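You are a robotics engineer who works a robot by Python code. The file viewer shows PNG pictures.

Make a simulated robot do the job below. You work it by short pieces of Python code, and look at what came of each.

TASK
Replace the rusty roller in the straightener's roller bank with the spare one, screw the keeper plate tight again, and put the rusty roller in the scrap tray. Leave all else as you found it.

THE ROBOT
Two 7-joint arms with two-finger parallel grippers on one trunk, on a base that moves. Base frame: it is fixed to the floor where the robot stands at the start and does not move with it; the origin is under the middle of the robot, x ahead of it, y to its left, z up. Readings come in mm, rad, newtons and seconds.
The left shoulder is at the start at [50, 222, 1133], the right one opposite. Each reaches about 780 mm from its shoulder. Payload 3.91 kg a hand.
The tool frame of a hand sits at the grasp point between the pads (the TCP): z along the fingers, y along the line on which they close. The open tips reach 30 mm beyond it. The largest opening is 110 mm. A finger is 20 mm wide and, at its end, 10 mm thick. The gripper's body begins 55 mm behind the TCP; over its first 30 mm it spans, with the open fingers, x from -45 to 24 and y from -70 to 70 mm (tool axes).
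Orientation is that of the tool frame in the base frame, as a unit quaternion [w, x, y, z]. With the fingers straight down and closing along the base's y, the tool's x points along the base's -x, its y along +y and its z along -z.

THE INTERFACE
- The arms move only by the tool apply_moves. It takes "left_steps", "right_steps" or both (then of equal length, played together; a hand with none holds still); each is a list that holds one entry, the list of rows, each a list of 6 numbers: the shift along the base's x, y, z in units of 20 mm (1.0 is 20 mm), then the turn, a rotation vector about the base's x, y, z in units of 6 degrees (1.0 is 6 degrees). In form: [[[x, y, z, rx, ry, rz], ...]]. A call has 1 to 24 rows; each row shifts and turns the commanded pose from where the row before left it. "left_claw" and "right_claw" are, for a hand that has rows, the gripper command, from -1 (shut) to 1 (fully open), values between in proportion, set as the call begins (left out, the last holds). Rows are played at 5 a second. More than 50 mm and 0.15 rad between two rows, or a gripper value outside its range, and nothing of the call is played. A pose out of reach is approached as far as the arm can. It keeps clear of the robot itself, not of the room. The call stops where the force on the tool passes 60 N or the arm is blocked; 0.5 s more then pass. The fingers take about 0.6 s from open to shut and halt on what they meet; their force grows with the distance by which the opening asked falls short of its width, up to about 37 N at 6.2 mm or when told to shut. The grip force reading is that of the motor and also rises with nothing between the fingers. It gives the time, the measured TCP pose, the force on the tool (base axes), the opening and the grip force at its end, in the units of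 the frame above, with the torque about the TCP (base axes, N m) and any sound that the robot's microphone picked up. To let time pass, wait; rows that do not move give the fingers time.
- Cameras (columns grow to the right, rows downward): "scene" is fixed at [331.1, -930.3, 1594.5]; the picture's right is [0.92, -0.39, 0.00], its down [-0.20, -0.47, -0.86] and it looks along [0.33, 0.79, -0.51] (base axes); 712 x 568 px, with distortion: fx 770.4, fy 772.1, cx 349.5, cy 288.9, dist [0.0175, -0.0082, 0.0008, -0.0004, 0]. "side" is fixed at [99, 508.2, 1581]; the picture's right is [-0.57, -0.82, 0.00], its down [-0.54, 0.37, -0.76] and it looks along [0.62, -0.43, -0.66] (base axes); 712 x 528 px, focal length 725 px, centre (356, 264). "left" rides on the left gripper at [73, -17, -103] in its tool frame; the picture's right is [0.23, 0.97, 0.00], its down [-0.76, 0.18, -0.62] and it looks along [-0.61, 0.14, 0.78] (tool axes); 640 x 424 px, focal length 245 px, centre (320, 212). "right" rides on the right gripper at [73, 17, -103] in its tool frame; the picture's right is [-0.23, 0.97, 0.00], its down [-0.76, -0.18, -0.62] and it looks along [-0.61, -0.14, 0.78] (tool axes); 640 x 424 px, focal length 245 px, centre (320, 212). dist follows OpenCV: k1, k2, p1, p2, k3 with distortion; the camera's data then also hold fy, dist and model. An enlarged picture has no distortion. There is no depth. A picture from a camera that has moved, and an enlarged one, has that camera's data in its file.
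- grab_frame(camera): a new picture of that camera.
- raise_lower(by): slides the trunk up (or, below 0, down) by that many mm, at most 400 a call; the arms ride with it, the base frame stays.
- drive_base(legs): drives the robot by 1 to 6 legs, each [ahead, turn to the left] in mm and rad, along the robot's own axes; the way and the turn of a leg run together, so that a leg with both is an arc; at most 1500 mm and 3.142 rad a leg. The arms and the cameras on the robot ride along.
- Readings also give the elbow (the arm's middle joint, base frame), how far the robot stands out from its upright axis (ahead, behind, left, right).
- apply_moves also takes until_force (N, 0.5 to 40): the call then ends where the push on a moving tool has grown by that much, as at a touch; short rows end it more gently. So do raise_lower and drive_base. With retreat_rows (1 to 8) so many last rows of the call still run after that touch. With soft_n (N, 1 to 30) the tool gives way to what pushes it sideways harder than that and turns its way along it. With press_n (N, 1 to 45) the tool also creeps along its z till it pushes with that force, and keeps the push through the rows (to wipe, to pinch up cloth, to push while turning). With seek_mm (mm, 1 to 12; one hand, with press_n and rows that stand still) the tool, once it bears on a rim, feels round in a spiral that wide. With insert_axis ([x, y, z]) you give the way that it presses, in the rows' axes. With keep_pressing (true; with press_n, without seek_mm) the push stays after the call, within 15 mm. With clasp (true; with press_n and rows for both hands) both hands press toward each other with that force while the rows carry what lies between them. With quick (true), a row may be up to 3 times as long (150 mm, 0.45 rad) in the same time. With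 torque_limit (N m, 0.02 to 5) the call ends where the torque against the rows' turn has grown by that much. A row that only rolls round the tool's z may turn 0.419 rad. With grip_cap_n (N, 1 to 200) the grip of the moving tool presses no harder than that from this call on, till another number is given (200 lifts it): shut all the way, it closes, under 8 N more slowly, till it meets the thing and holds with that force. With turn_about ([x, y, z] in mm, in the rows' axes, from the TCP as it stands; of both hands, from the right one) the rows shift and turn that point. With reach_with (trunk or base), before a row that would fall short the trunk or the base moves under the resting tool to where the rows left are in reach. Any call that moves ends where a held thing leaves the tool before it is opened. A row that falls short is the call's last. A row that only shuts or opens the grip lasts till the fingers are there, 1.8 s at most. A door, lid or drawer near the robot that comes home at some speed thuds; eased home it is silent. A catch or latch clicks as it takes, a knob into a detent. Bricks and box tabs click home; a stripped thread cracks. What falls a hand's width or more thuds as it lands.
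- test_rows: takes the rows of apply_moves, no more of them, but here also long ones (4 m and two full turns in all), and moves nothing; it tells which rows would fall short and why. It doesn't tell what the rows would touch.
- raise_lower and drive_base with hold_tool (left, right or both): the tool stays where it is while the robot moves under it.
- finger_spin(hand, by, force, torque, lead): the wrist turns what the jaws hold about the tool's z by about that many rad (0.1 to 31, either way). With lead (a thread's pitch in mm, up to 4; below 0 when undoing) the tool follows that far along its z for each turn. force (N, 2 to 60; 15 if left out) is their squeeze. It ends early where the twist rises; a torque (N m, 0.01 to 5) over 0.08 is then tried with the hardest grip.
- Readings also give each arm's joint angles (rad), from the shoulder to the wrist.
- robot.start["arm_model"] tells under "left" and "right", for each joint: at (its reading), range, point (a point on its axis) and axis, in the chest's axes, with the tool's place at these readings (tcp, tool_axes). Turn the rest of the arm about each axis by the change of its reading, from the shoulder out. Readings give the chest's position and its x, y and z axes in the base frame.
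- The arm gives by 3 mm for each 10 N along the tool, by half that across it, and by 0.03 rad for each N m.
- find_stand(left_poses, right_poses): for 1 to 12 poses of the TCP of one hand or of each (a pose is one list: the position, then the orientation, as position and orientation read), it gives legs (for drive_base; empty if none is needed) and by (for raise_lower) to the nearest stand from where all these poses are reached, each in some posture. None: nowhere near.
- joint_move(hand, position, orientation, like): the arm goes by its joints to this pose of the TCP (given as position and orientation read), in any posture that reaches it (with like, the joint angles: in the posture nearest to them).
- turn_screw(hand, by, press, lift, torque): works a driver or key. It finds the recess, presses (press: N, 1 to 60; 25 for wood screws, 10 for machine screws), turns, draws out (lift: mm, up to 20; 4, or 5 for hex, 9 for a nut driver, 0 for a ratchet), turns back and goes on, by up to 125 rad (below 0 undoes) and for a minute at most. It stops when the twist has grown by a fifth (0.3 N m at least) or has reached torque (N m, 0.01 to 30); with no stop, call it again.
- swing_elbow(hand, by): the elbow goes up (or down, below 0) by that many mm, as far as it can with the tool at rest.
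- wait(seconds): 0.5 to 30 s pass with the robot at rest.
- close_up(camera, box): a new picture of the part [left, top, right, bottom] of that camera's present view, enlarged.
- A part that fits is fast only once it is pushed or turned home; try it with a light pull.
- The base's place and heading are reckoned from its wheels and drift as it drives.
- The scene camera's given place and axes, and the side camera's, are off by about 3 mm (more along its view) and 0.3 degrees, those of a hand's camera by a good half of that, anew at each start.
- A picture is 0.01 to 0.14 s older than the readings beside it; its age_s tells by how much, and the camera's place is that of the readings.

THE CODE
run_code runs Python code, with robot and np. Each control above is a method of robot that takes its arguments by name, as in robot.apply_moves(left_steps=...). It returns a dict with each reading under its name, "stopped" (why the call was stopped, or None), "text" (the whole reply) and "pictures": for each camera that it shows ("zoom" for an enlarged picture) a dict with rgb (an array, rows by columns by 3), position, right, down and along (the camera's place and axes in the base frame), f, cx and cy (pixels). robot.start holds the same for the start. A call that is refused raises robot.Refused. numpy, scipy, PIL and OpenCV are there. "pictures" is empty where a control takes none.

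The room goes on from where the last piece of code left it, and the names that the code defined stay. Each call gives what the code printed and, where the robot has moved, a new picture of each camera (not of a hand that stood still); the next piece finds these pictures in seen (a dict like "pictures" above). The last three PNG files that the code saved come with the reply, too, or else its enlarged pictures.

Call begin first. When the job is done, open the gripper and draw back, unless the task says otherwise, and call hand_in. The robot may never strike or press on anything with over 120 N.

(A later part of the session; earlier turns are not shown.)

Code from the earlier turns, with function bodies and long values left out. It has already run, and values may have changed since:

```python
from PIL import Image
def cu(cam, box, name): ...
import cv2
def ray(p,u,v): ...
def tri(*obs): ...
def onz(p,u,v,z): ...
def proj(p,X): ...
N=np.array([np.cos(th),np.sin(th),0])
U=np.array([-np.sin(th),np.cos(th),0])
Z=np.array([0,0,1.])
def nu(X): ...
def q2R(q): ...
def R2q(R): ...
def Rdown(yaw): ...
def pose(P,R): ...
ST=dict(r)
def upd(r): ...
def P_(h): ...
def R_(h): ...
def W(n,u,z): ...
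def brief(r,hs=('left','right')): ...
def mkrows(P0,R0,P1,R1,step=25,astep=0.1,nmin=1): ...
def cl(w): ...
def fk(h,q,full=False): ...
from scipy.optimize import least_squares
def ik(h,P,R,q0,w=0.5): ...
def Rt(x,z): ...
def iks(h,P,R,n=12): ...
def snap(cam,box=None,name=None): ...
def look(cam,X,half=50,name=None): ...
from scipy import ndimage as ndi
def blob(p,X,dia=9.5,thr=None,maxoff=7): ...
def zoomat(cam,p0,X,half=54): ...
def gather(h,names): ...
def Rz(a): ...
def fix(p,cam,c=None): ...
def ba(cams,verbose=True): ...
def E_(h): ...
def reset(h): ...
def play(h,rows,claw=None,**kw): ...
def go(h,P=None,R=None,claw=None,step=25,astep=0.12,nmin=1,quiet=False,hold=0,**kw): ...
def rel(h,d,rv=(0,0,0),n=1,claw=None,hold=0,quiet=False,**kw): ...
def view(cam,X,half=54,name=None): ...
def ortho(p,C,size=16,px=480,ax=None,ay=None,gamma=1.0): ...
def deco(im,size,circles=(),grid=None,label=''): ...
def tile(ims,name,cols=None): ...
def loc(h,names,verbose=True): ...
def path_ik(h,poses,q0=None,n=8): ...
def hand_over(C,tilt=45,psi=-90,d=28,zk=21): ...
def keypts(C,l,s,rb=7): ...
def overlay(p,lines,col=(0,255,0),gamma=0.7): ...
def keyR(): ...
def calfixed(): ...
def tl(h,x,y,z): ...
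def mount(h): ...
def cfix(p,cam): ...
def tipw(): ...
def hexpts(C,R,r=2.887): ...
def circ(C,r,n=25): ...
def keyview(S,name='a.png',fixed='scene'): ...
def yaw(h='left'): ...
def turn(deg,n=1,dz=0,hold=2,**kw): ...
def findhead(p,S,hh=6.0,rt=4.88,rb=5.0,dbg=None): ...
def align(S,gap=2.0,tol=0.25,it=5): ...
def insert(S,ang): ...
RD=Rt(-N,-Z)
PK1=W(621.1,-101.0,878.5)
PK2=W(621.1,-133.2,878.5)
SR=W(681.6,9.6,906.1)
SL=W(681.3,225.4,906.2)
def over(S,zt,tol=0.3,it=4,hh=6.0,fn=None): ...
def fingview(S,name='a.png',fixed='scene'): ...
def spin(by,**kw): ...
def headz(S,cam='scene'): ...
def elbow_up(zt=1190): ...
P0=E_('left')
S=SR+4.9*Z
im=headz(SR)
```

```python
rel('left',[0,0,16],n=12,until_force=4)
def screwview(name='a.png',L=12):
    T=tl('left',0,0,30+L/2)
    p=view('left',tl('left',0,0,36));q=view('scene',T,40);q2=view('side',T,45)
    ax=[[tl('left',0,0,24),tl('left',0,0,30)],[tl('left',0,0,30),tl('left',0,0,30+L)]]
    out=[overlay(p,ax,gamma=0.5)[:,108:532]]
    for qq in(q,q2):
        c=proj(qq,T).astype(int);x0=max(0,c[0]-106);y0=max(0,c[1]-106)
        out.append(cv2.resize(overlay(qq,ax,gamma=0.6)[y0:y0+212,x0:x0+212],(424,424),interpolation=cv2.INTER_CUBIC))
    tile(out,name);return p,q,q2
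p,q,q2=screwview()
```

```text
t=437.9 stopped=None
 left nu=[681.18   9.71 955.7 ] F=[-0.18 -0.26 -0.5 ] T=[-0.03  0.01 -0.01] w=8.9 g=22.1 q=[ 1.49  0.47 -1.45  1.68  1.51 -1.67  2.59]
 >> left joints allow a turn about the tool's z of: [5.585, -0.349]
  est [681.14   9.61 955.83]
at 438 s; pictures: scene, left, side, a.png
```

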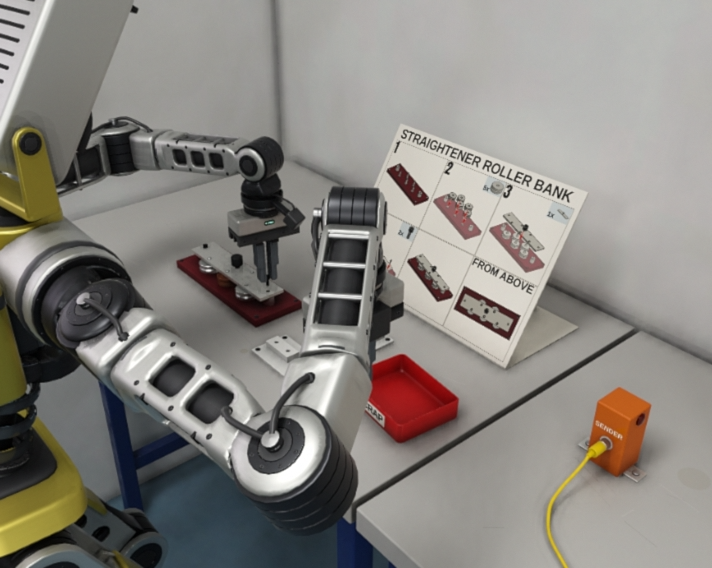

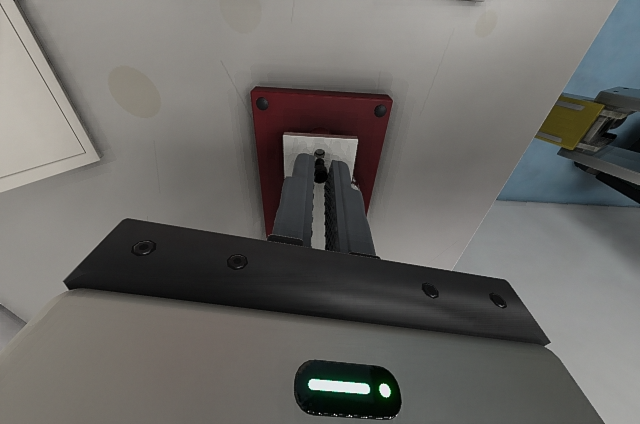

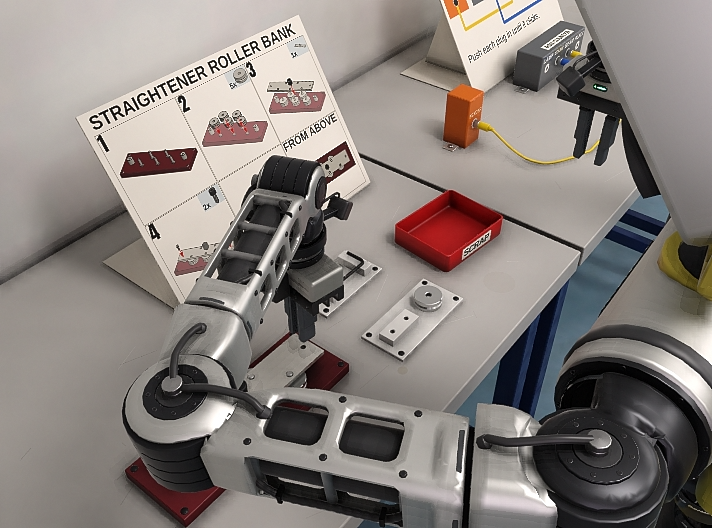

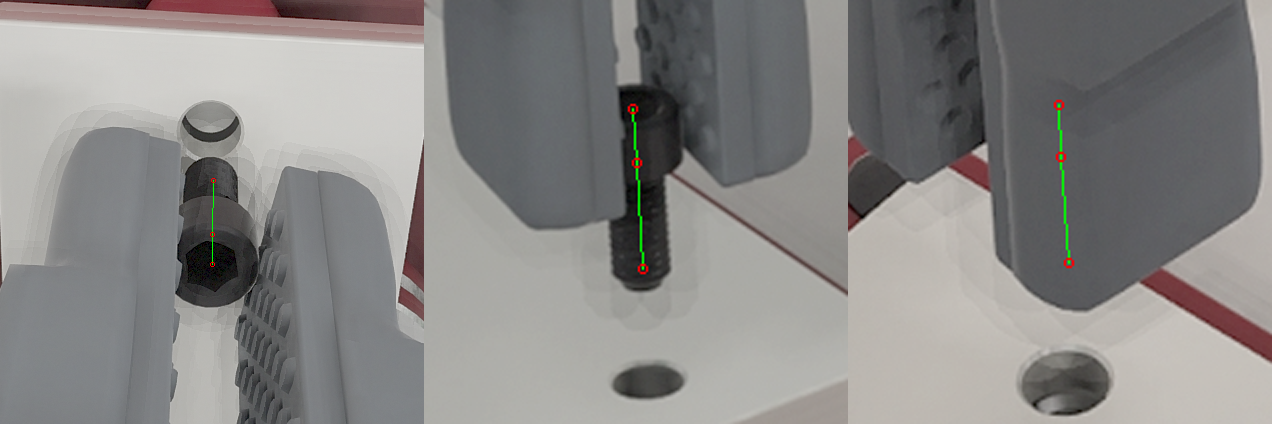

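```python
def findring(p,S,r,sign=1,rng=3.0,size=None,absval=False,arc=None):
    size=size or 2*(r+rng)+4;s=14;px=int(size*s);size=px/s
    g=ndi.gaussian_filter(ortho(p,S,size,px).astype(float).mean(2),1.2)
    a=np.linspace(0,2*np.pi,120,endpoint=False);ca,sa=np.cos(a),np.sin(a)
    def sc(cx,cy):
        f=lambda rr:ndi.map_coordinates(g,[(cy+rr*sa)*s+px/2-.5,(cx+rr*ca)*s+px/2-.5],order=1)
        d=f(r+.2)-f(r-.2);d=np.abs(d) if absval else sign*d
        return np.tanh(d/25).mean()
    b=max((sc(x,y),x,y) for x in np.arange(-rng,rng+.01,.2) for y in np.arange(-rng,rng+.01,.2))
    b=max((sc(x,y),x,y) for x in b[1]+np.arange(-.2,.21,.04) for y in b[2]+np.arange(-.2,.21,.04))
    return S-b[1]*U-b[2]*N,round(b[0],2)
rel('left',[0,0,25],n=2,quiet=True)
go('left',W(660,-50,985),RD,quiet=True)
elbow_up()
go('left',PK2+75*Z,RD,quiet=True)
go('left',PK2+58*Z,RD,quiet=True,step=6)
H,p=over(PK2-1*Z,PK2[2]+58,fn=lambda p,S:findring(p,S,3.4))
p,q,q2=screwview()
Image.fromarray(deco(ortho(p,H,20,400),20,[3.4,4.4])).save('b.png')
```

```text
elbow [ 567.25  221.34 1192.2 ] [1.765, 0.311, -1.689, 1.655, 1.751, -1.499, 1.311]
  head [ 621.66 -134.52  877.5 ] 0.93 err [ 0.62 -1.65 -0.28]
  head [ 620.82 -134.2   877.5 ] 0.95 err [-0.69  0.5  -0.39]
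  head [ 620.66 -134.32  877.5 ] 0.94 err [-0.39  0.08 -0.48]
  head [ 620.3  -134.32  877.5 ] 0.96 err [-0.49 -0.01 -0.48]
at 447 s; pictures: scene, left, side, a.png, b.png
```

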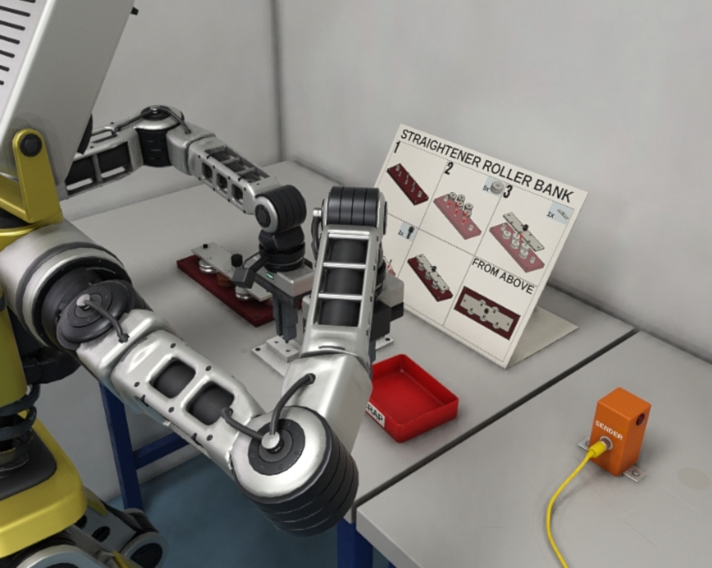

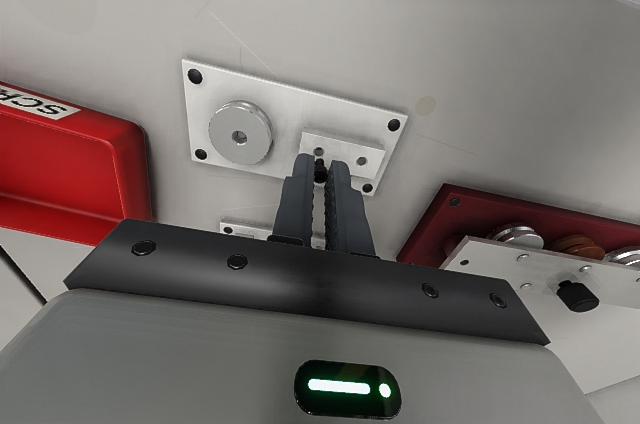

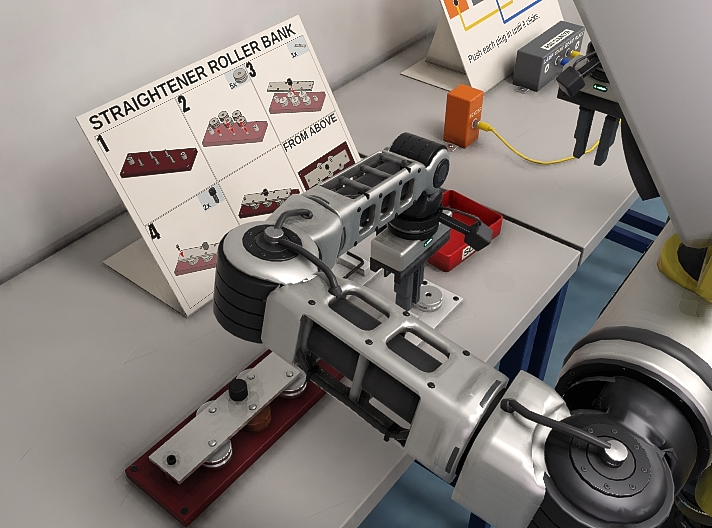

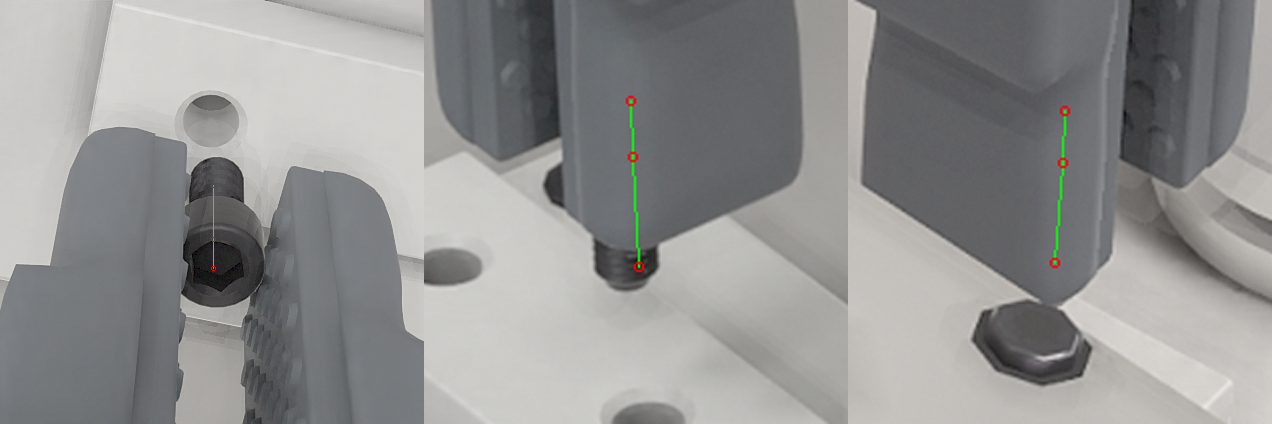

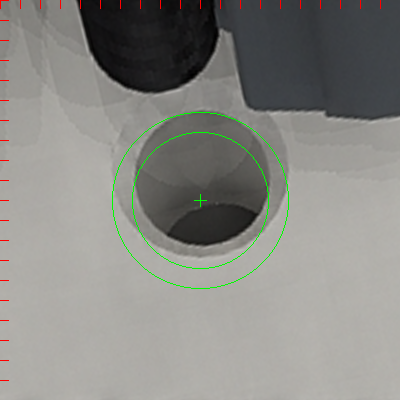

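```python
def descend(S,fn,steps,ref=None,gain=0.7):
    for dz in steps:
        p=view('left',S);H,n=fn(p,S);e=H-(tl('left',0,0,36) if ref is None else ref());e[2]=0
        print('  z %.1f'%E_('left')[2],'found',nu(H),n,'err',nu(e)[:2])
        if dz==0:break
        r=rel('left',e*gain-dz*Z,n=max(1,int(dz/1.5)),hold=1,quiet=True,until_force=4)
        if r['stopped']:break
    return H,p
ring34=lambda p,S:findring(p,S,3.4)
H,p=descend(PK2-1*Z,ring34,[3,3,3,0])
r=rel('left',[0,0,-20],n=20,until_force=3)
p,q,q2=screwview()
```

```text
z 937.0 found [ 621.38 -134.44  877.5 ] 0.94 err [ 0.59 -0.27]
  z 933.8 found [ 621.54 -134.84  877.5 ] 0.65 err [ 0.3  -0.64]
  z 930.5 found [ 621.34 -133.92  877.5 ] 0.64 err [-0.27  0.36]
  z 927.6 found [ 620.98 -133.32  877.5 ] 0.53 err [-0.72  0.54]
t=453.9 stopped=stopped in row 20 (left hand): the force on the tool changed by as much as was asked; the commanded pose now lies on the row's line, as far along as the tool got
 left nu=[ 620.81 -133.49  909.5 ] F=[ 0.05 -0.54 -0.2 ] T=[-0.03  0.02  0.03] w=8.9 g=22.8 q=[ 1.64  0.05 -1.78  1.58  1.64 -1.37  1.5 ]
 >> left joints allow a turn about the tool's z of: [4.363, -1.92]
 >> stopped in row 20 (left hand): the force on the tool changed by as much as was asked; the commanded pose now lies on the row's line, as far along as the tool got
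  est [ 620.81 -133.49  909.5 ]
at 454 s; pictures: scene, left, side, a.png
```

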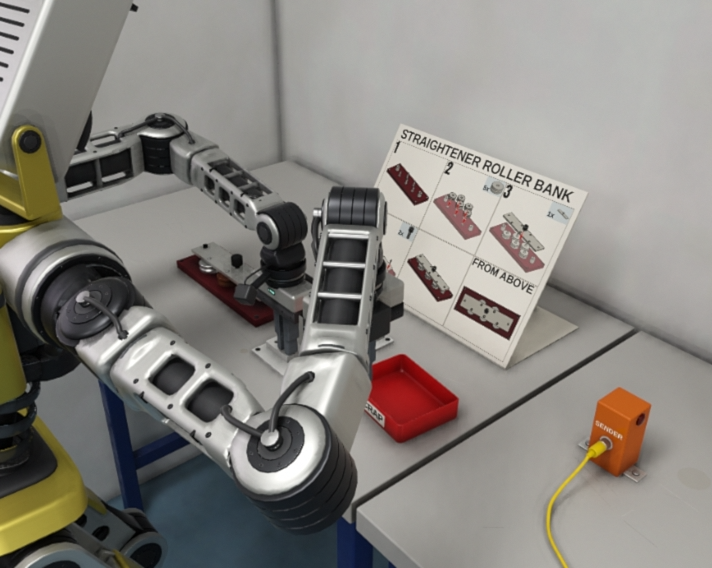

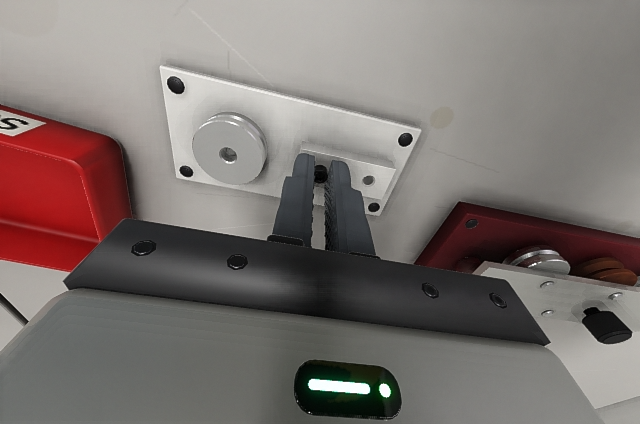

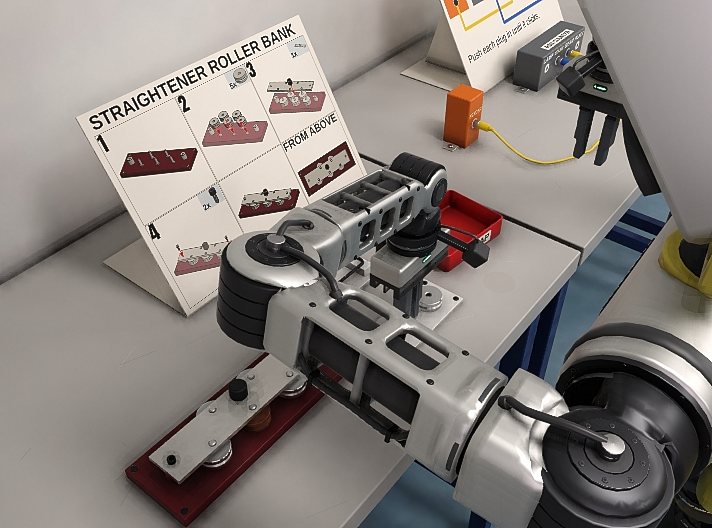

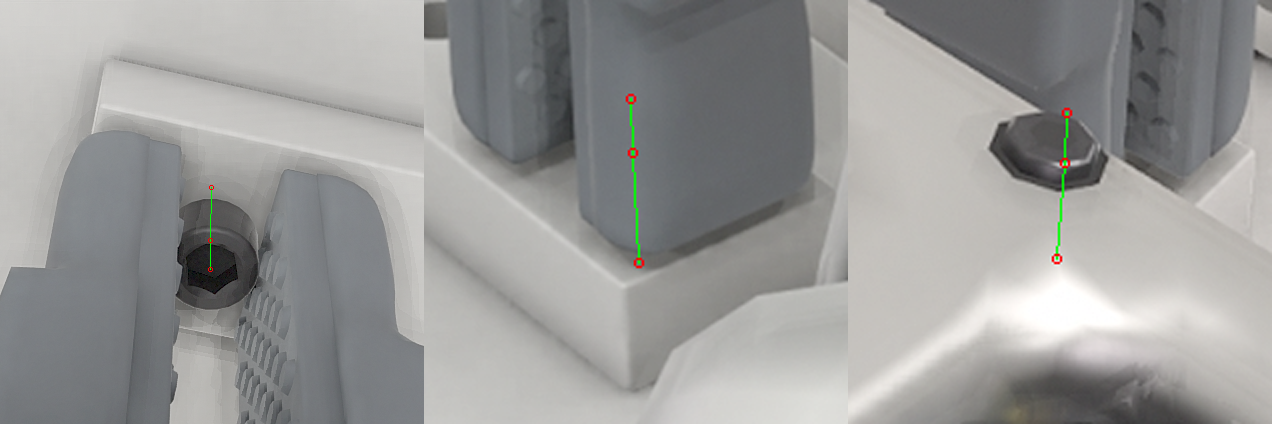

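```python
rel('left',[0,0,0],claw=cl(20),hold=3,quiet=True)
rel('left',[0,0,14],n=4,quiet=True)
pA=view('left',PK2+6*Z)
print('parked',nu(findhead(pA,PK2+6*Z)[0]))
rel('left',[0,0,60],n=3,quiet=True)
go('left',SL+80*Z,RD,quiet=True,claw=cl(24))
elbow_up(1230)
go('left',SL+44*Z,RD,quiet=True,step=8)
H,p=descend(SL,findhead,[4,4,3,1.6,0])
p=fingview(SL)
Image.fromarray(pA['rgb']).save('b.png')
```

```text
parked [ 622.82 -132.66  884.5 ]
elbow [ 444.78  376.64 1234.7 ] [2.206, 0.925, -2.285, 1.751, 1.908, -1.339, 0.637]
  z 949.8 found [681.9 225.7 906.2] 226 err [ 0.09 -0.49]
  z 945.4 found [681.56 226.16 906.2 ] 209 err [-0.66  0.8 ]
  z 941.6 found [681.15 226.51 906.2 ] 212 err [-0.31  0.94]
  z 938.4 found [681.43 225.94 906.2 ] 218 err [-0.24 -0.43]
  z 936.9 found [681.69 225.64 906.2 ] 219 err [-0.09 -0.7 ]
at 467 s; pictures: scene, left, side, a.png, b.png
```

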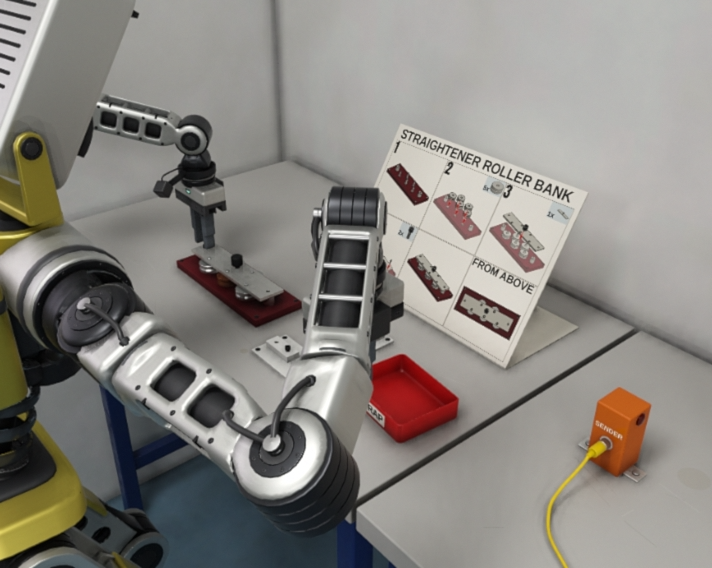

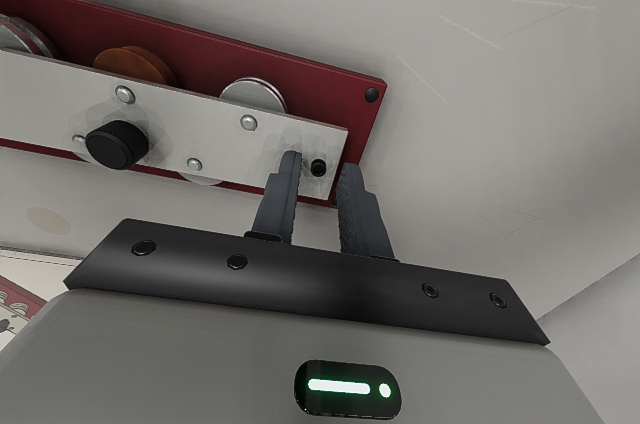

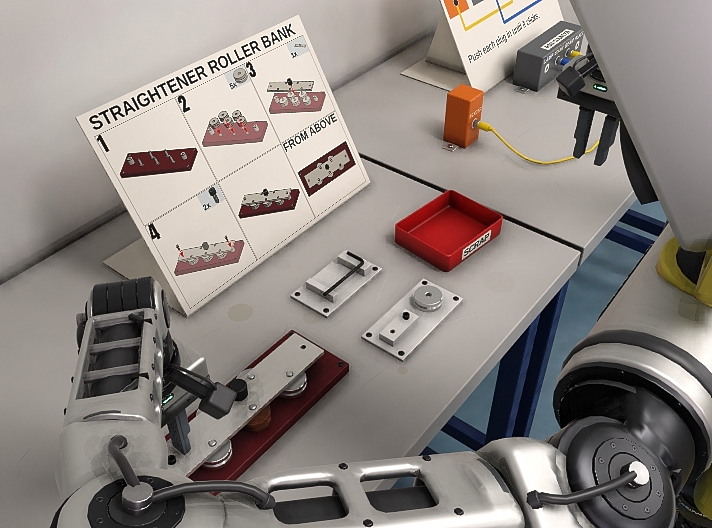

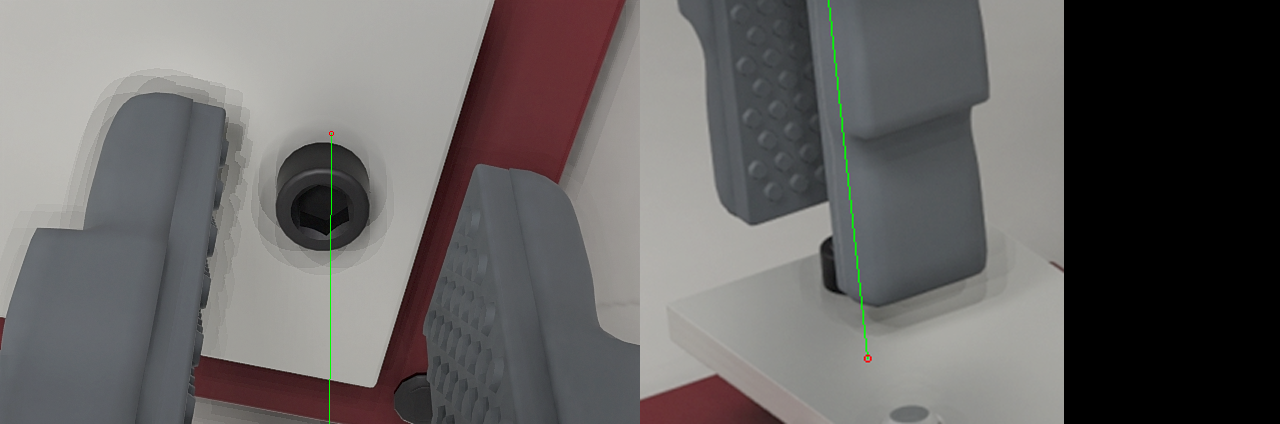

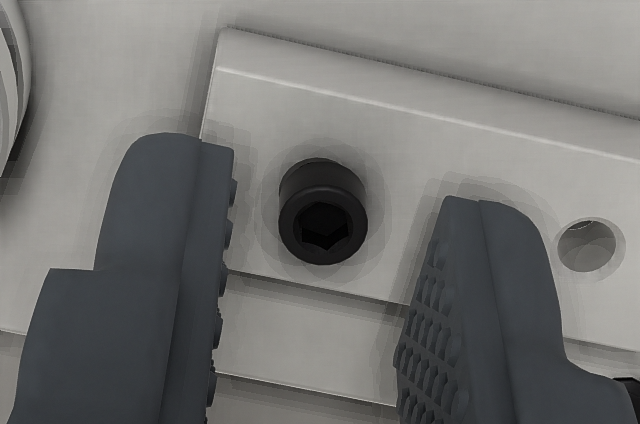

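```python
rel('left',W(0,-0.35,-3),n=2,hold=1,quiet=True,until_force=3)
H,p=descend(SL,findhead,[931.4 and E_('left')[2]-931.4,0],gain=0.5)
r=spin(-31,lead=-1.0,force=15)
p=fingview(SL+3*Z)
print(nu(np.array(ST['left_elbow'])))
```

```text
z 934.2 found [681.75 226.06 906.2 ] 204 err [-0.03  0.  ]
  z 931.7 found [681.54 225.88 906.2 ] 201 err [-0.23 -0.08]
t=535.6 stopped=None
 left nu=[681.26 224.85 934.  ] F=[-1.06 -0.41 -0.4 ] T=[0.   0.01 0.02] w=16.9 g=0.1 q=[ 0.99  0.92 -0.82  1.75  1.28 -1.89  2.57]
 >> fingers rolled: -17.628
 >> strokes: 7
yaw 110.49077373608179
[ 449.3   374.98 1042.7 ]
at 536 s; pictures: scene, left, side, a.png
```

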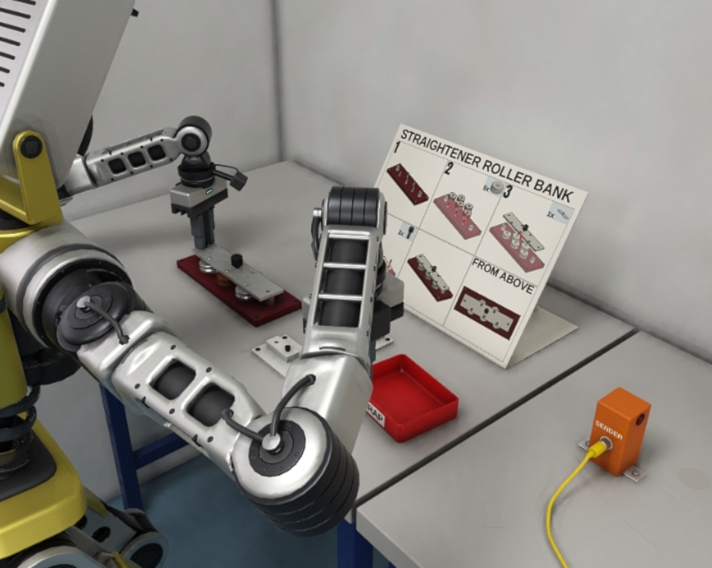

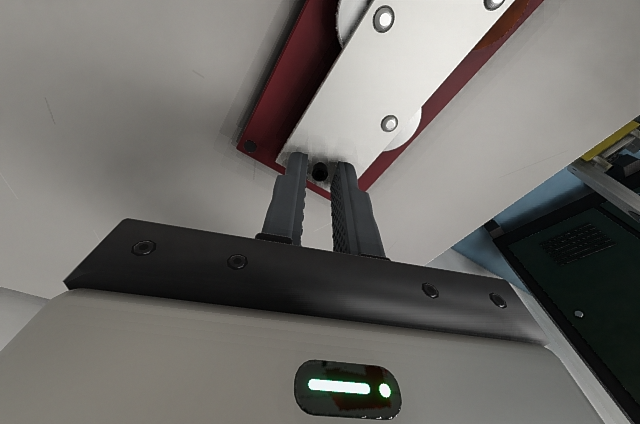

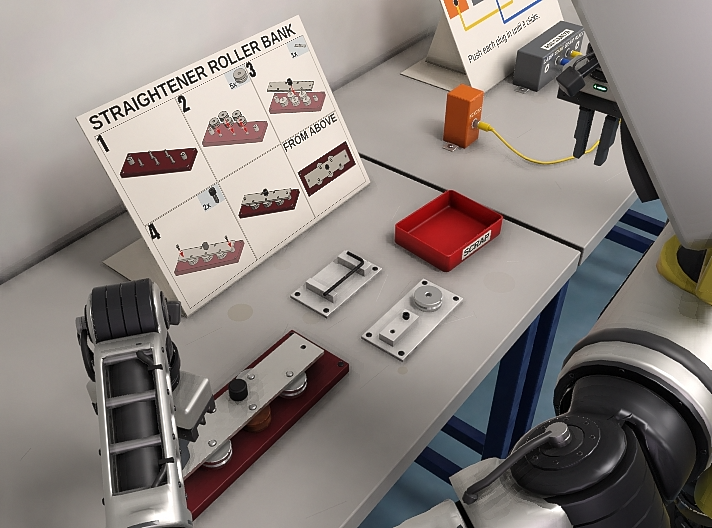

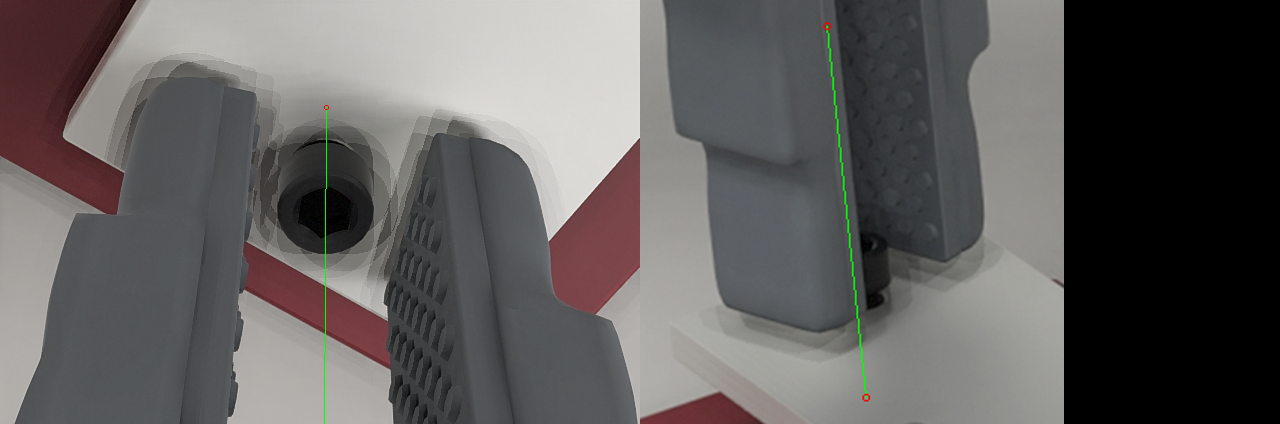

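```python
P0=E_('left')
rel('left',[0,0,15],n=3,quiet=True)
elbow_up(1240)
go('left',P0+15*Z,RD,quiet=True)
S=SL+3.0*Z
go('left',S+35*Z,RD,quiet=True,step=6)
H,p=descend(S,findhead,[4,4,3,0],gain=0.6)
r=spin(-31,lead=-1.0,force=15)
p=fingview(SL+6*Z)
```

```text
elbow [ 451.44  369.95 1234.7 ] [2.187, 0.892, -2.393, 1.754, 1.909, -1.21, 2.557]
  z 944.5 found [680.96 225.3  909.2 ] 160 err [-0.24 -0.22]
  z 940.3 found [681.29 225.37 909.2 ] 208 err [0.28 0.03]
  z 936.3 found [680.52 225.9  909.2 ] 228 err [-0.88  0.58]
  z 933.4 found [681.62 225.84 909.2 ] 231 err [ 0.48 -0.11]
t=599.5 stopped=it has come off its thread and is still held
 left nu=[680.57 225.68 939.9 ] F=[ 0.66 -0.93  0.5 ] T=[0.01 0.02 0.  ] w=8.7 g=19.9 q=[ 1.06  0.96 -0.91  1.77  1.32 -1.84  2.61]
 >> fingers rolled: -14.486
 >> strokes: 6
 >> stopped: it has come off its thread and is still held
yaw 111.20669855745172
at 600 s; pictures: scene, left, side, a.png
```

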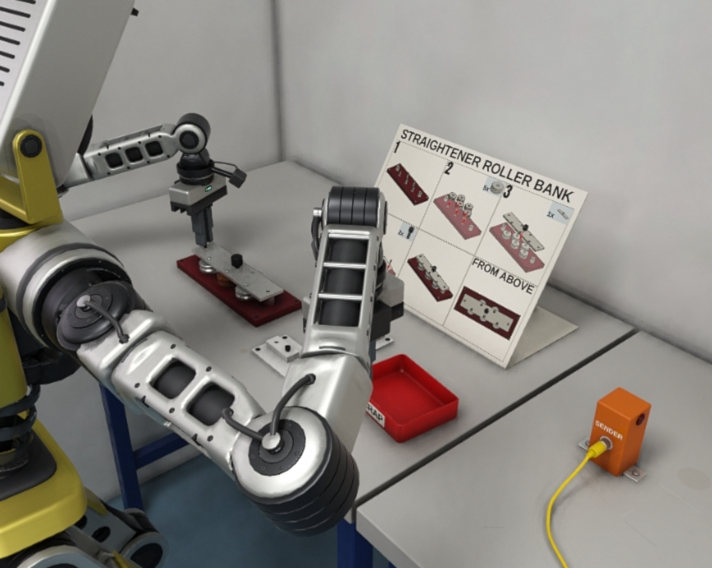

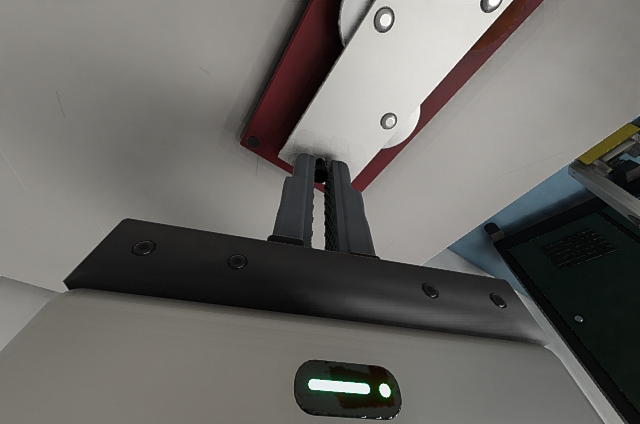

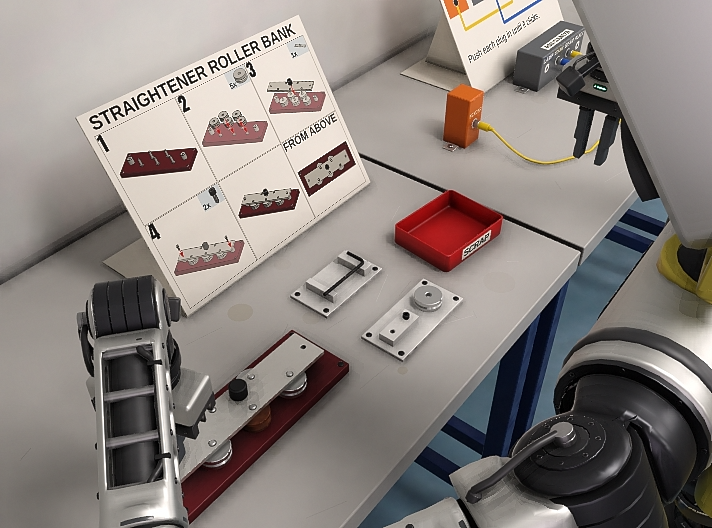

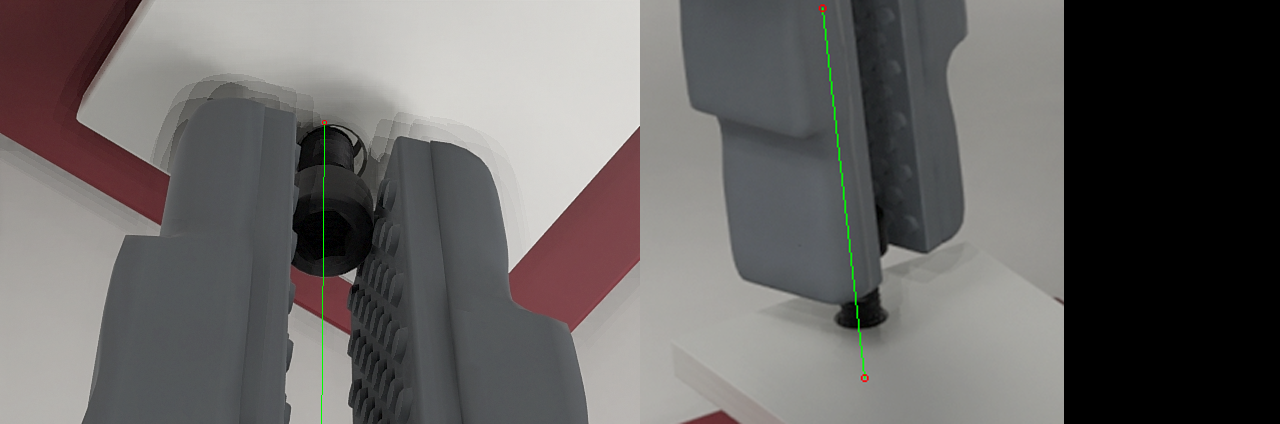

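```python
rel('left',[0,0,16],n=12,until_force=4)
rel('left',[0,0,45],n=3,quiet=True)
elbow_up(1200)
go('left',W(660,100,1000),RD,quiet=True)
go('left',PK1+90*Z,RD,quiet=True)
go('left',PK1+63*Z,RD,quiet=True,step=6)
H,p=descend(PK1-1*Z,ring34,[4,3,3,0])
p,q,q2=screwview()
```

```text
t=602.4 stopped=None
 left nu=[680.75 226.98 956.5 ] F=[-0.25 -0.13  0.1 ] T=[-0.02  0.01  0.02] w=8.7 g=20.6 q=[ 1.15  0.97 -0.97  1.77  1.38 -1.84  2.62]
 >> left joints allow a turn about the tool's z of: [5.585, -0.349]
  est [680.42 226.22 956.19]
elbow [ 440.43  390.68 1189.6 ] [1.955, 1.019, -1.881, 1.751, 1.763, -1.548, 2.623]
  z 941.8 found [ 621.46 -102.4   877.5 ] 0.94 err [ 0.08 -1.92]
  z 937.4 found [ 621.54 -102.52  877.5 ] 0.92 err [-0.17 -0.81]
  z 934.2 found [ 620.82 -102.32  877.5 ] 0.87 err [-0.91 -0.15]
  z 931.1 found [ 621.86 -102.32  877.5 ] 0.43 err [ 1.02 -0.29]
at 615 s; pictures: scene, left, side, a.png
```

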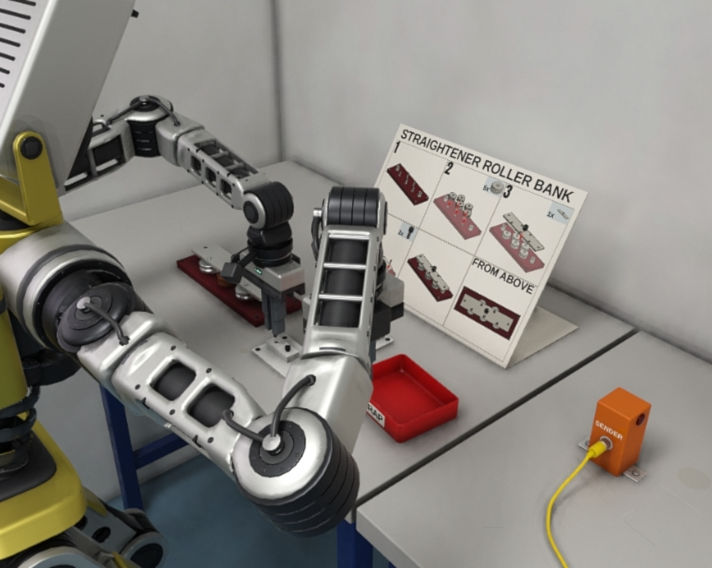

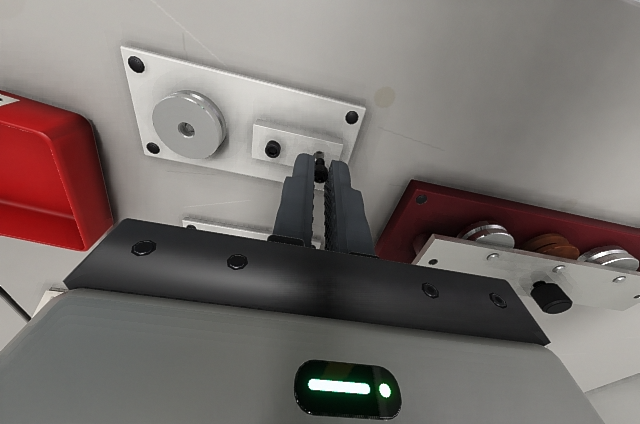

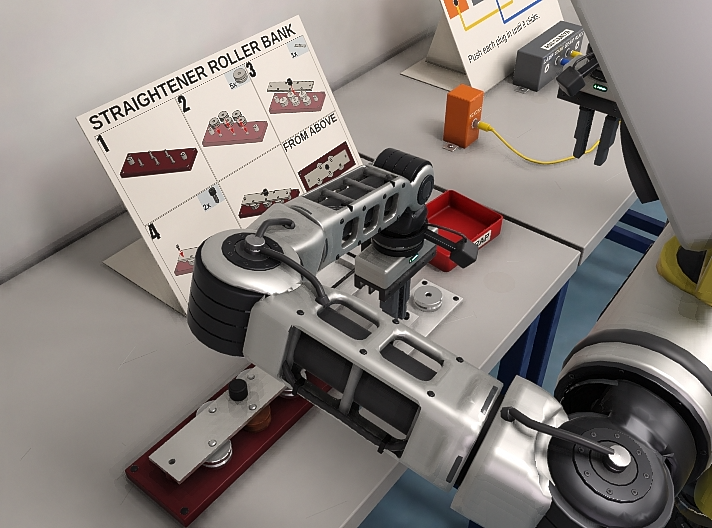

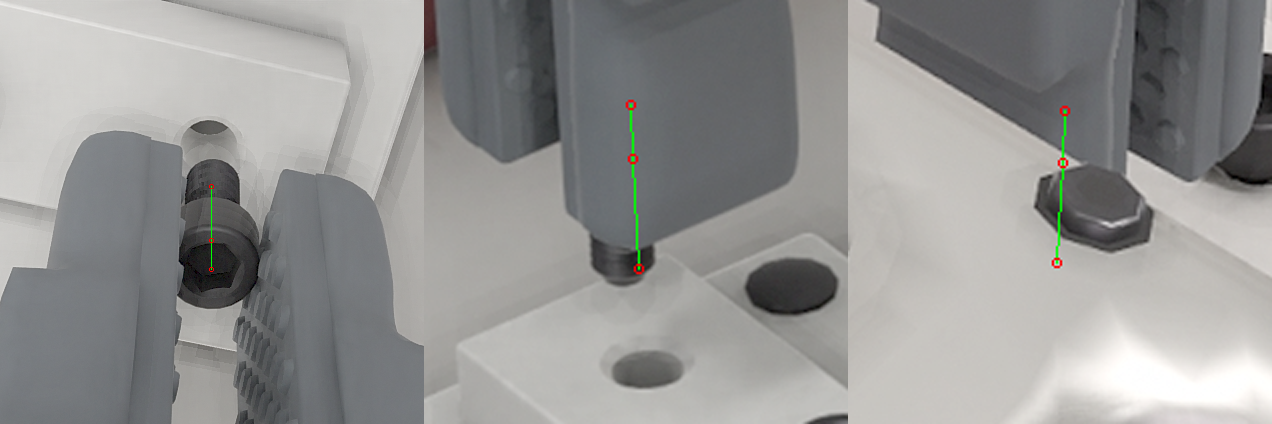

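```python
rel('left',W(1.2,-0.4,-7),n=4,hold=1,until_force=3,quiet=True)
p,q,q2=screwview()
```

```text
at 616 s; pictures: scene, left, side, a.png
```

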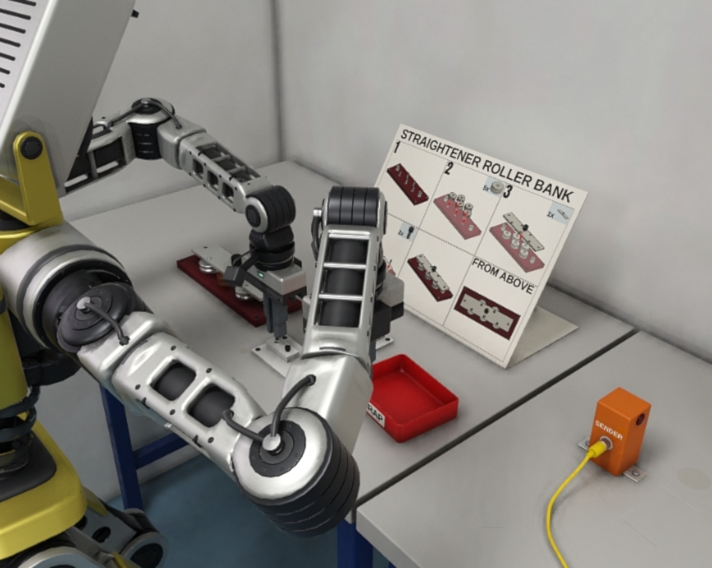

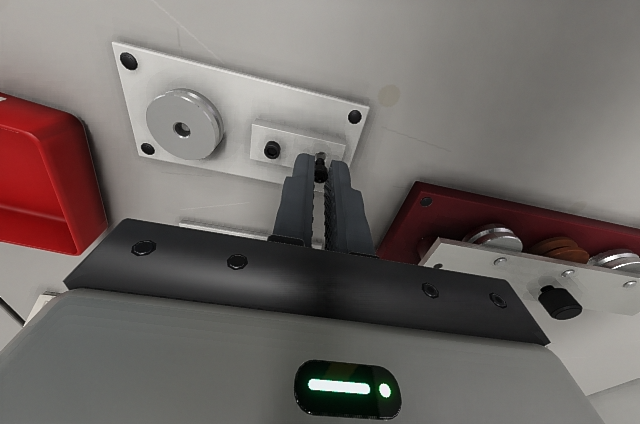

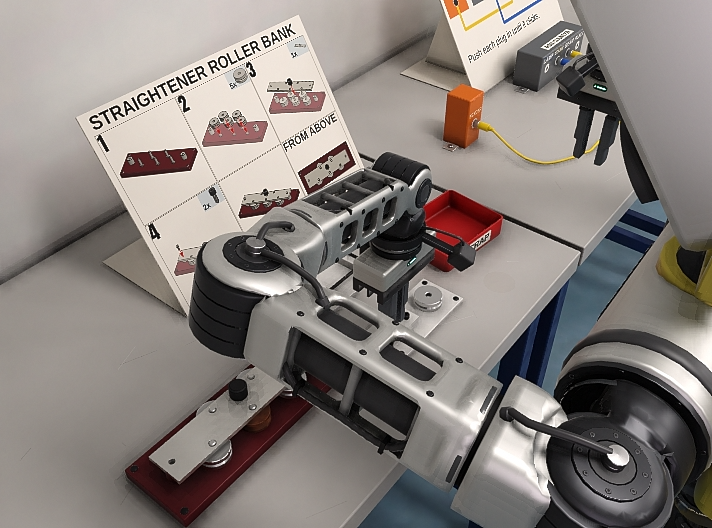

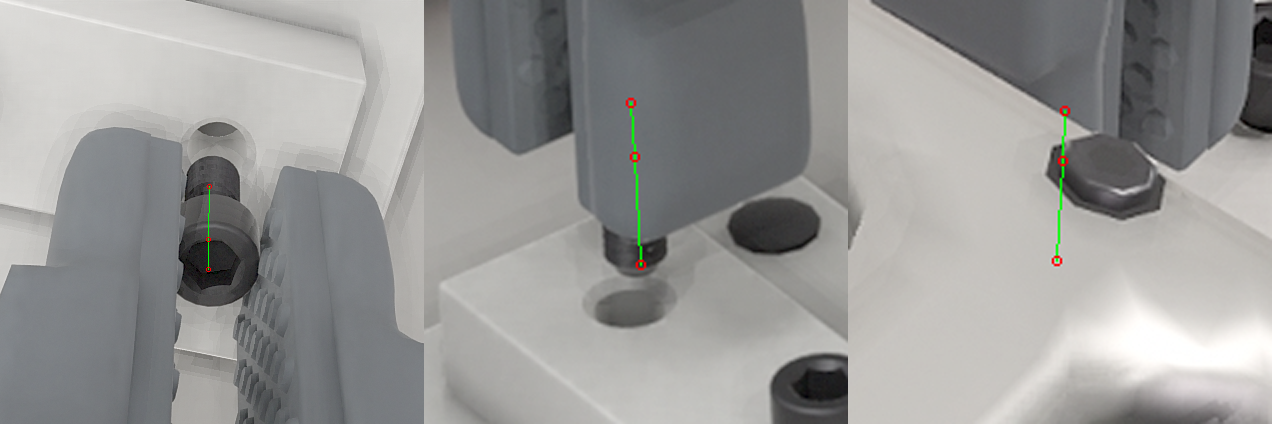

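```python
rel('left',W(-0.3,0.3,-3),n=2,until_force=3,quiet=True)
r=rel('left',[0,0,-14],n=16,until_force=3)
if E_('left')[2]<912:
    rel('left',[0,0,0],claw=cl(20),hold=3,quiet=True)
    rel('left',[0,0,20],n=4,quiet=True)
    rel('left',[0,0,50],n=3,quiet=True)
sv=view('scene',PK1-16*U,40,'a.png')
```

```text
t=620.8 stopped=stopped in row 16 (left hand): the force on the tool changed by as much as was asked; the commanded pose now lies on the row's line, as far along as the tool got
 left nu=[ 621.25 -101.05  910.1 ] F=[0.  0.  0.4] T=[0.04 0.01 0.  ] w=8.7 g=20.7 q=[ 1.7   0.15 -1.82  1.68  1.67 -1.33  1.49]
 >> left joints allow a turn about the tool's z of: [4.363, -1.571]
 >> stopped in row 16 (left hand): the force on the tool changed by as much as was asked; the commanded pose now lies on the row's line, as far along as the tool got
  est [ 621.25 -101.05  910.1 ]
at 624 s; pictures: scene, left, side, a.png
```

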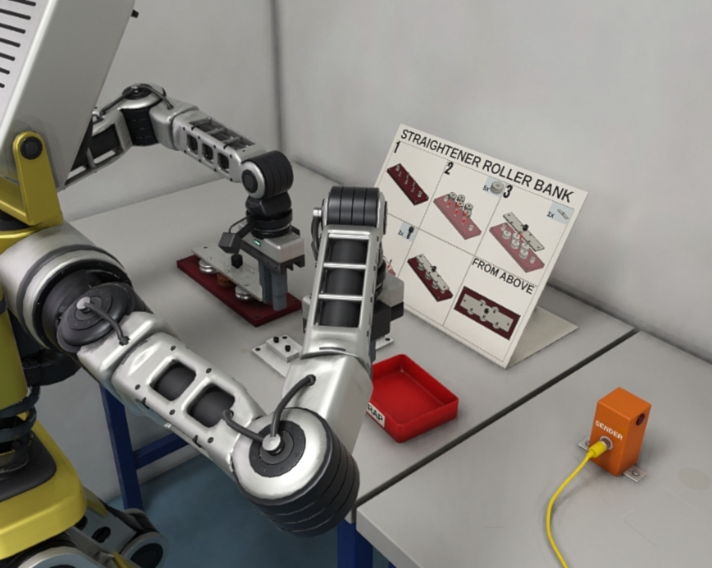

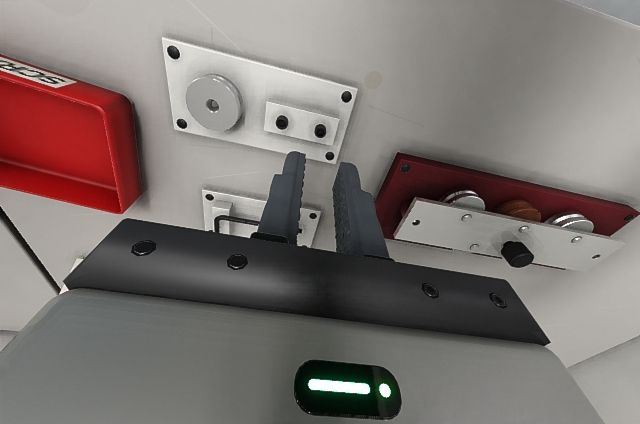

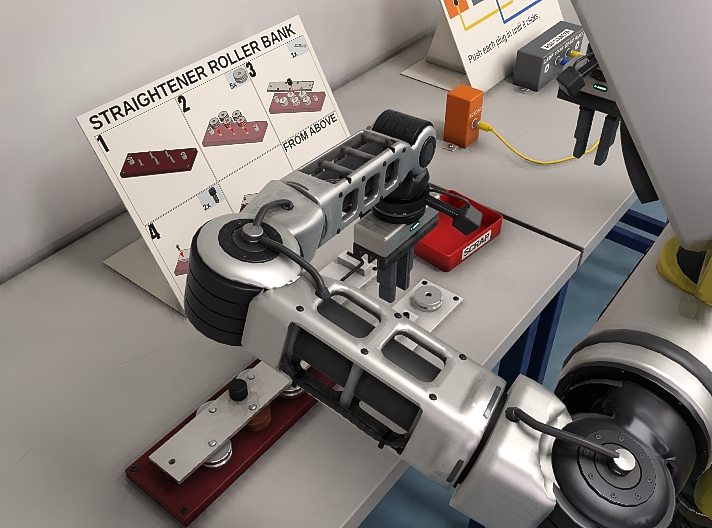

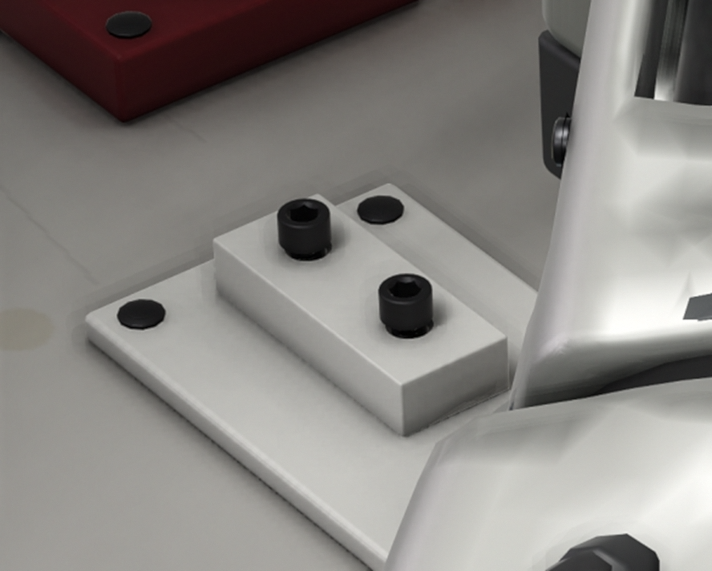

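```python
def findcyl(p,S,r,hh,size=None,rng=3.5,rt=None):
    size=size or 2*r+22;px=int(size*12);s=px/size;rt=rt or r
    g=ndi.gaussian_filter(ortho(p,S,size,px).astype(float).mean(2),0.8)
    bg=np.percentile(g,85);dk=np.percentile(g,3);thr=dk+0.35*(bg-dk)
    cam=p['position'];v=(cam-S)*[1,1,0]*(hh/(cam[2]-S[2]+hh));sh=np.array([-v@U,-v@N]);k=(cam[2]-S[2])/(cam[2]-S[2]+hh)
    m=ndi.binary_fill_holes(g<thr).astype('u1');cs,_=cv2.findContours(m,cv2.RETR_EXTERNAL,cv2.CHAIN_APPROX_NONE)
    pts=np.concatenate([c[:,0] for c in cs if len(c)>40]).astype(float);pts=(pts+.5-px/2)/s
    def sd(c):
        q=pts-c;t=np.clip(q@sh/(sh@sh+1e-9),0,1);return np.linalg.norm(q-t[:,None]*sh,axis=1)-r*(1+(k-1)*t)
    best=max(((np.abs(sd(np.array([a,b])))<0.25).sum(),a,b) for a in np.arange(-rng,rng+.1,.25) for b in np.arange(-rng,rng+.1,.25))
    c=least_squares(sd,np.array(best[1:]),loss='cauchy',f_scale=0.1).x
    return S-c[0]*U-c[1]*N,int((np.abs(sd(c))<0.2).sum())
KN=W(685.3,117.8,922.5)
def findknob(p,S): return findcyl(p,S,11,16)
def viewk(S): return view('left',S,70)
go('left',KN+65*Z,RD,quiet=True,claw=cl(44))
go('left',KN+42*Z,RD,quiet=True,step=8)
p=view('left',KN,70);H,n=findknob(p,KN);print(nu(H),n)
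Image.fromarray(deco(ortho(p,H,44,528),44,[11])).save('b.png')
```

```text
[686.97 118.09 922.5 ] 676
at 627 s; pictures: scene, left, side, b.png
```

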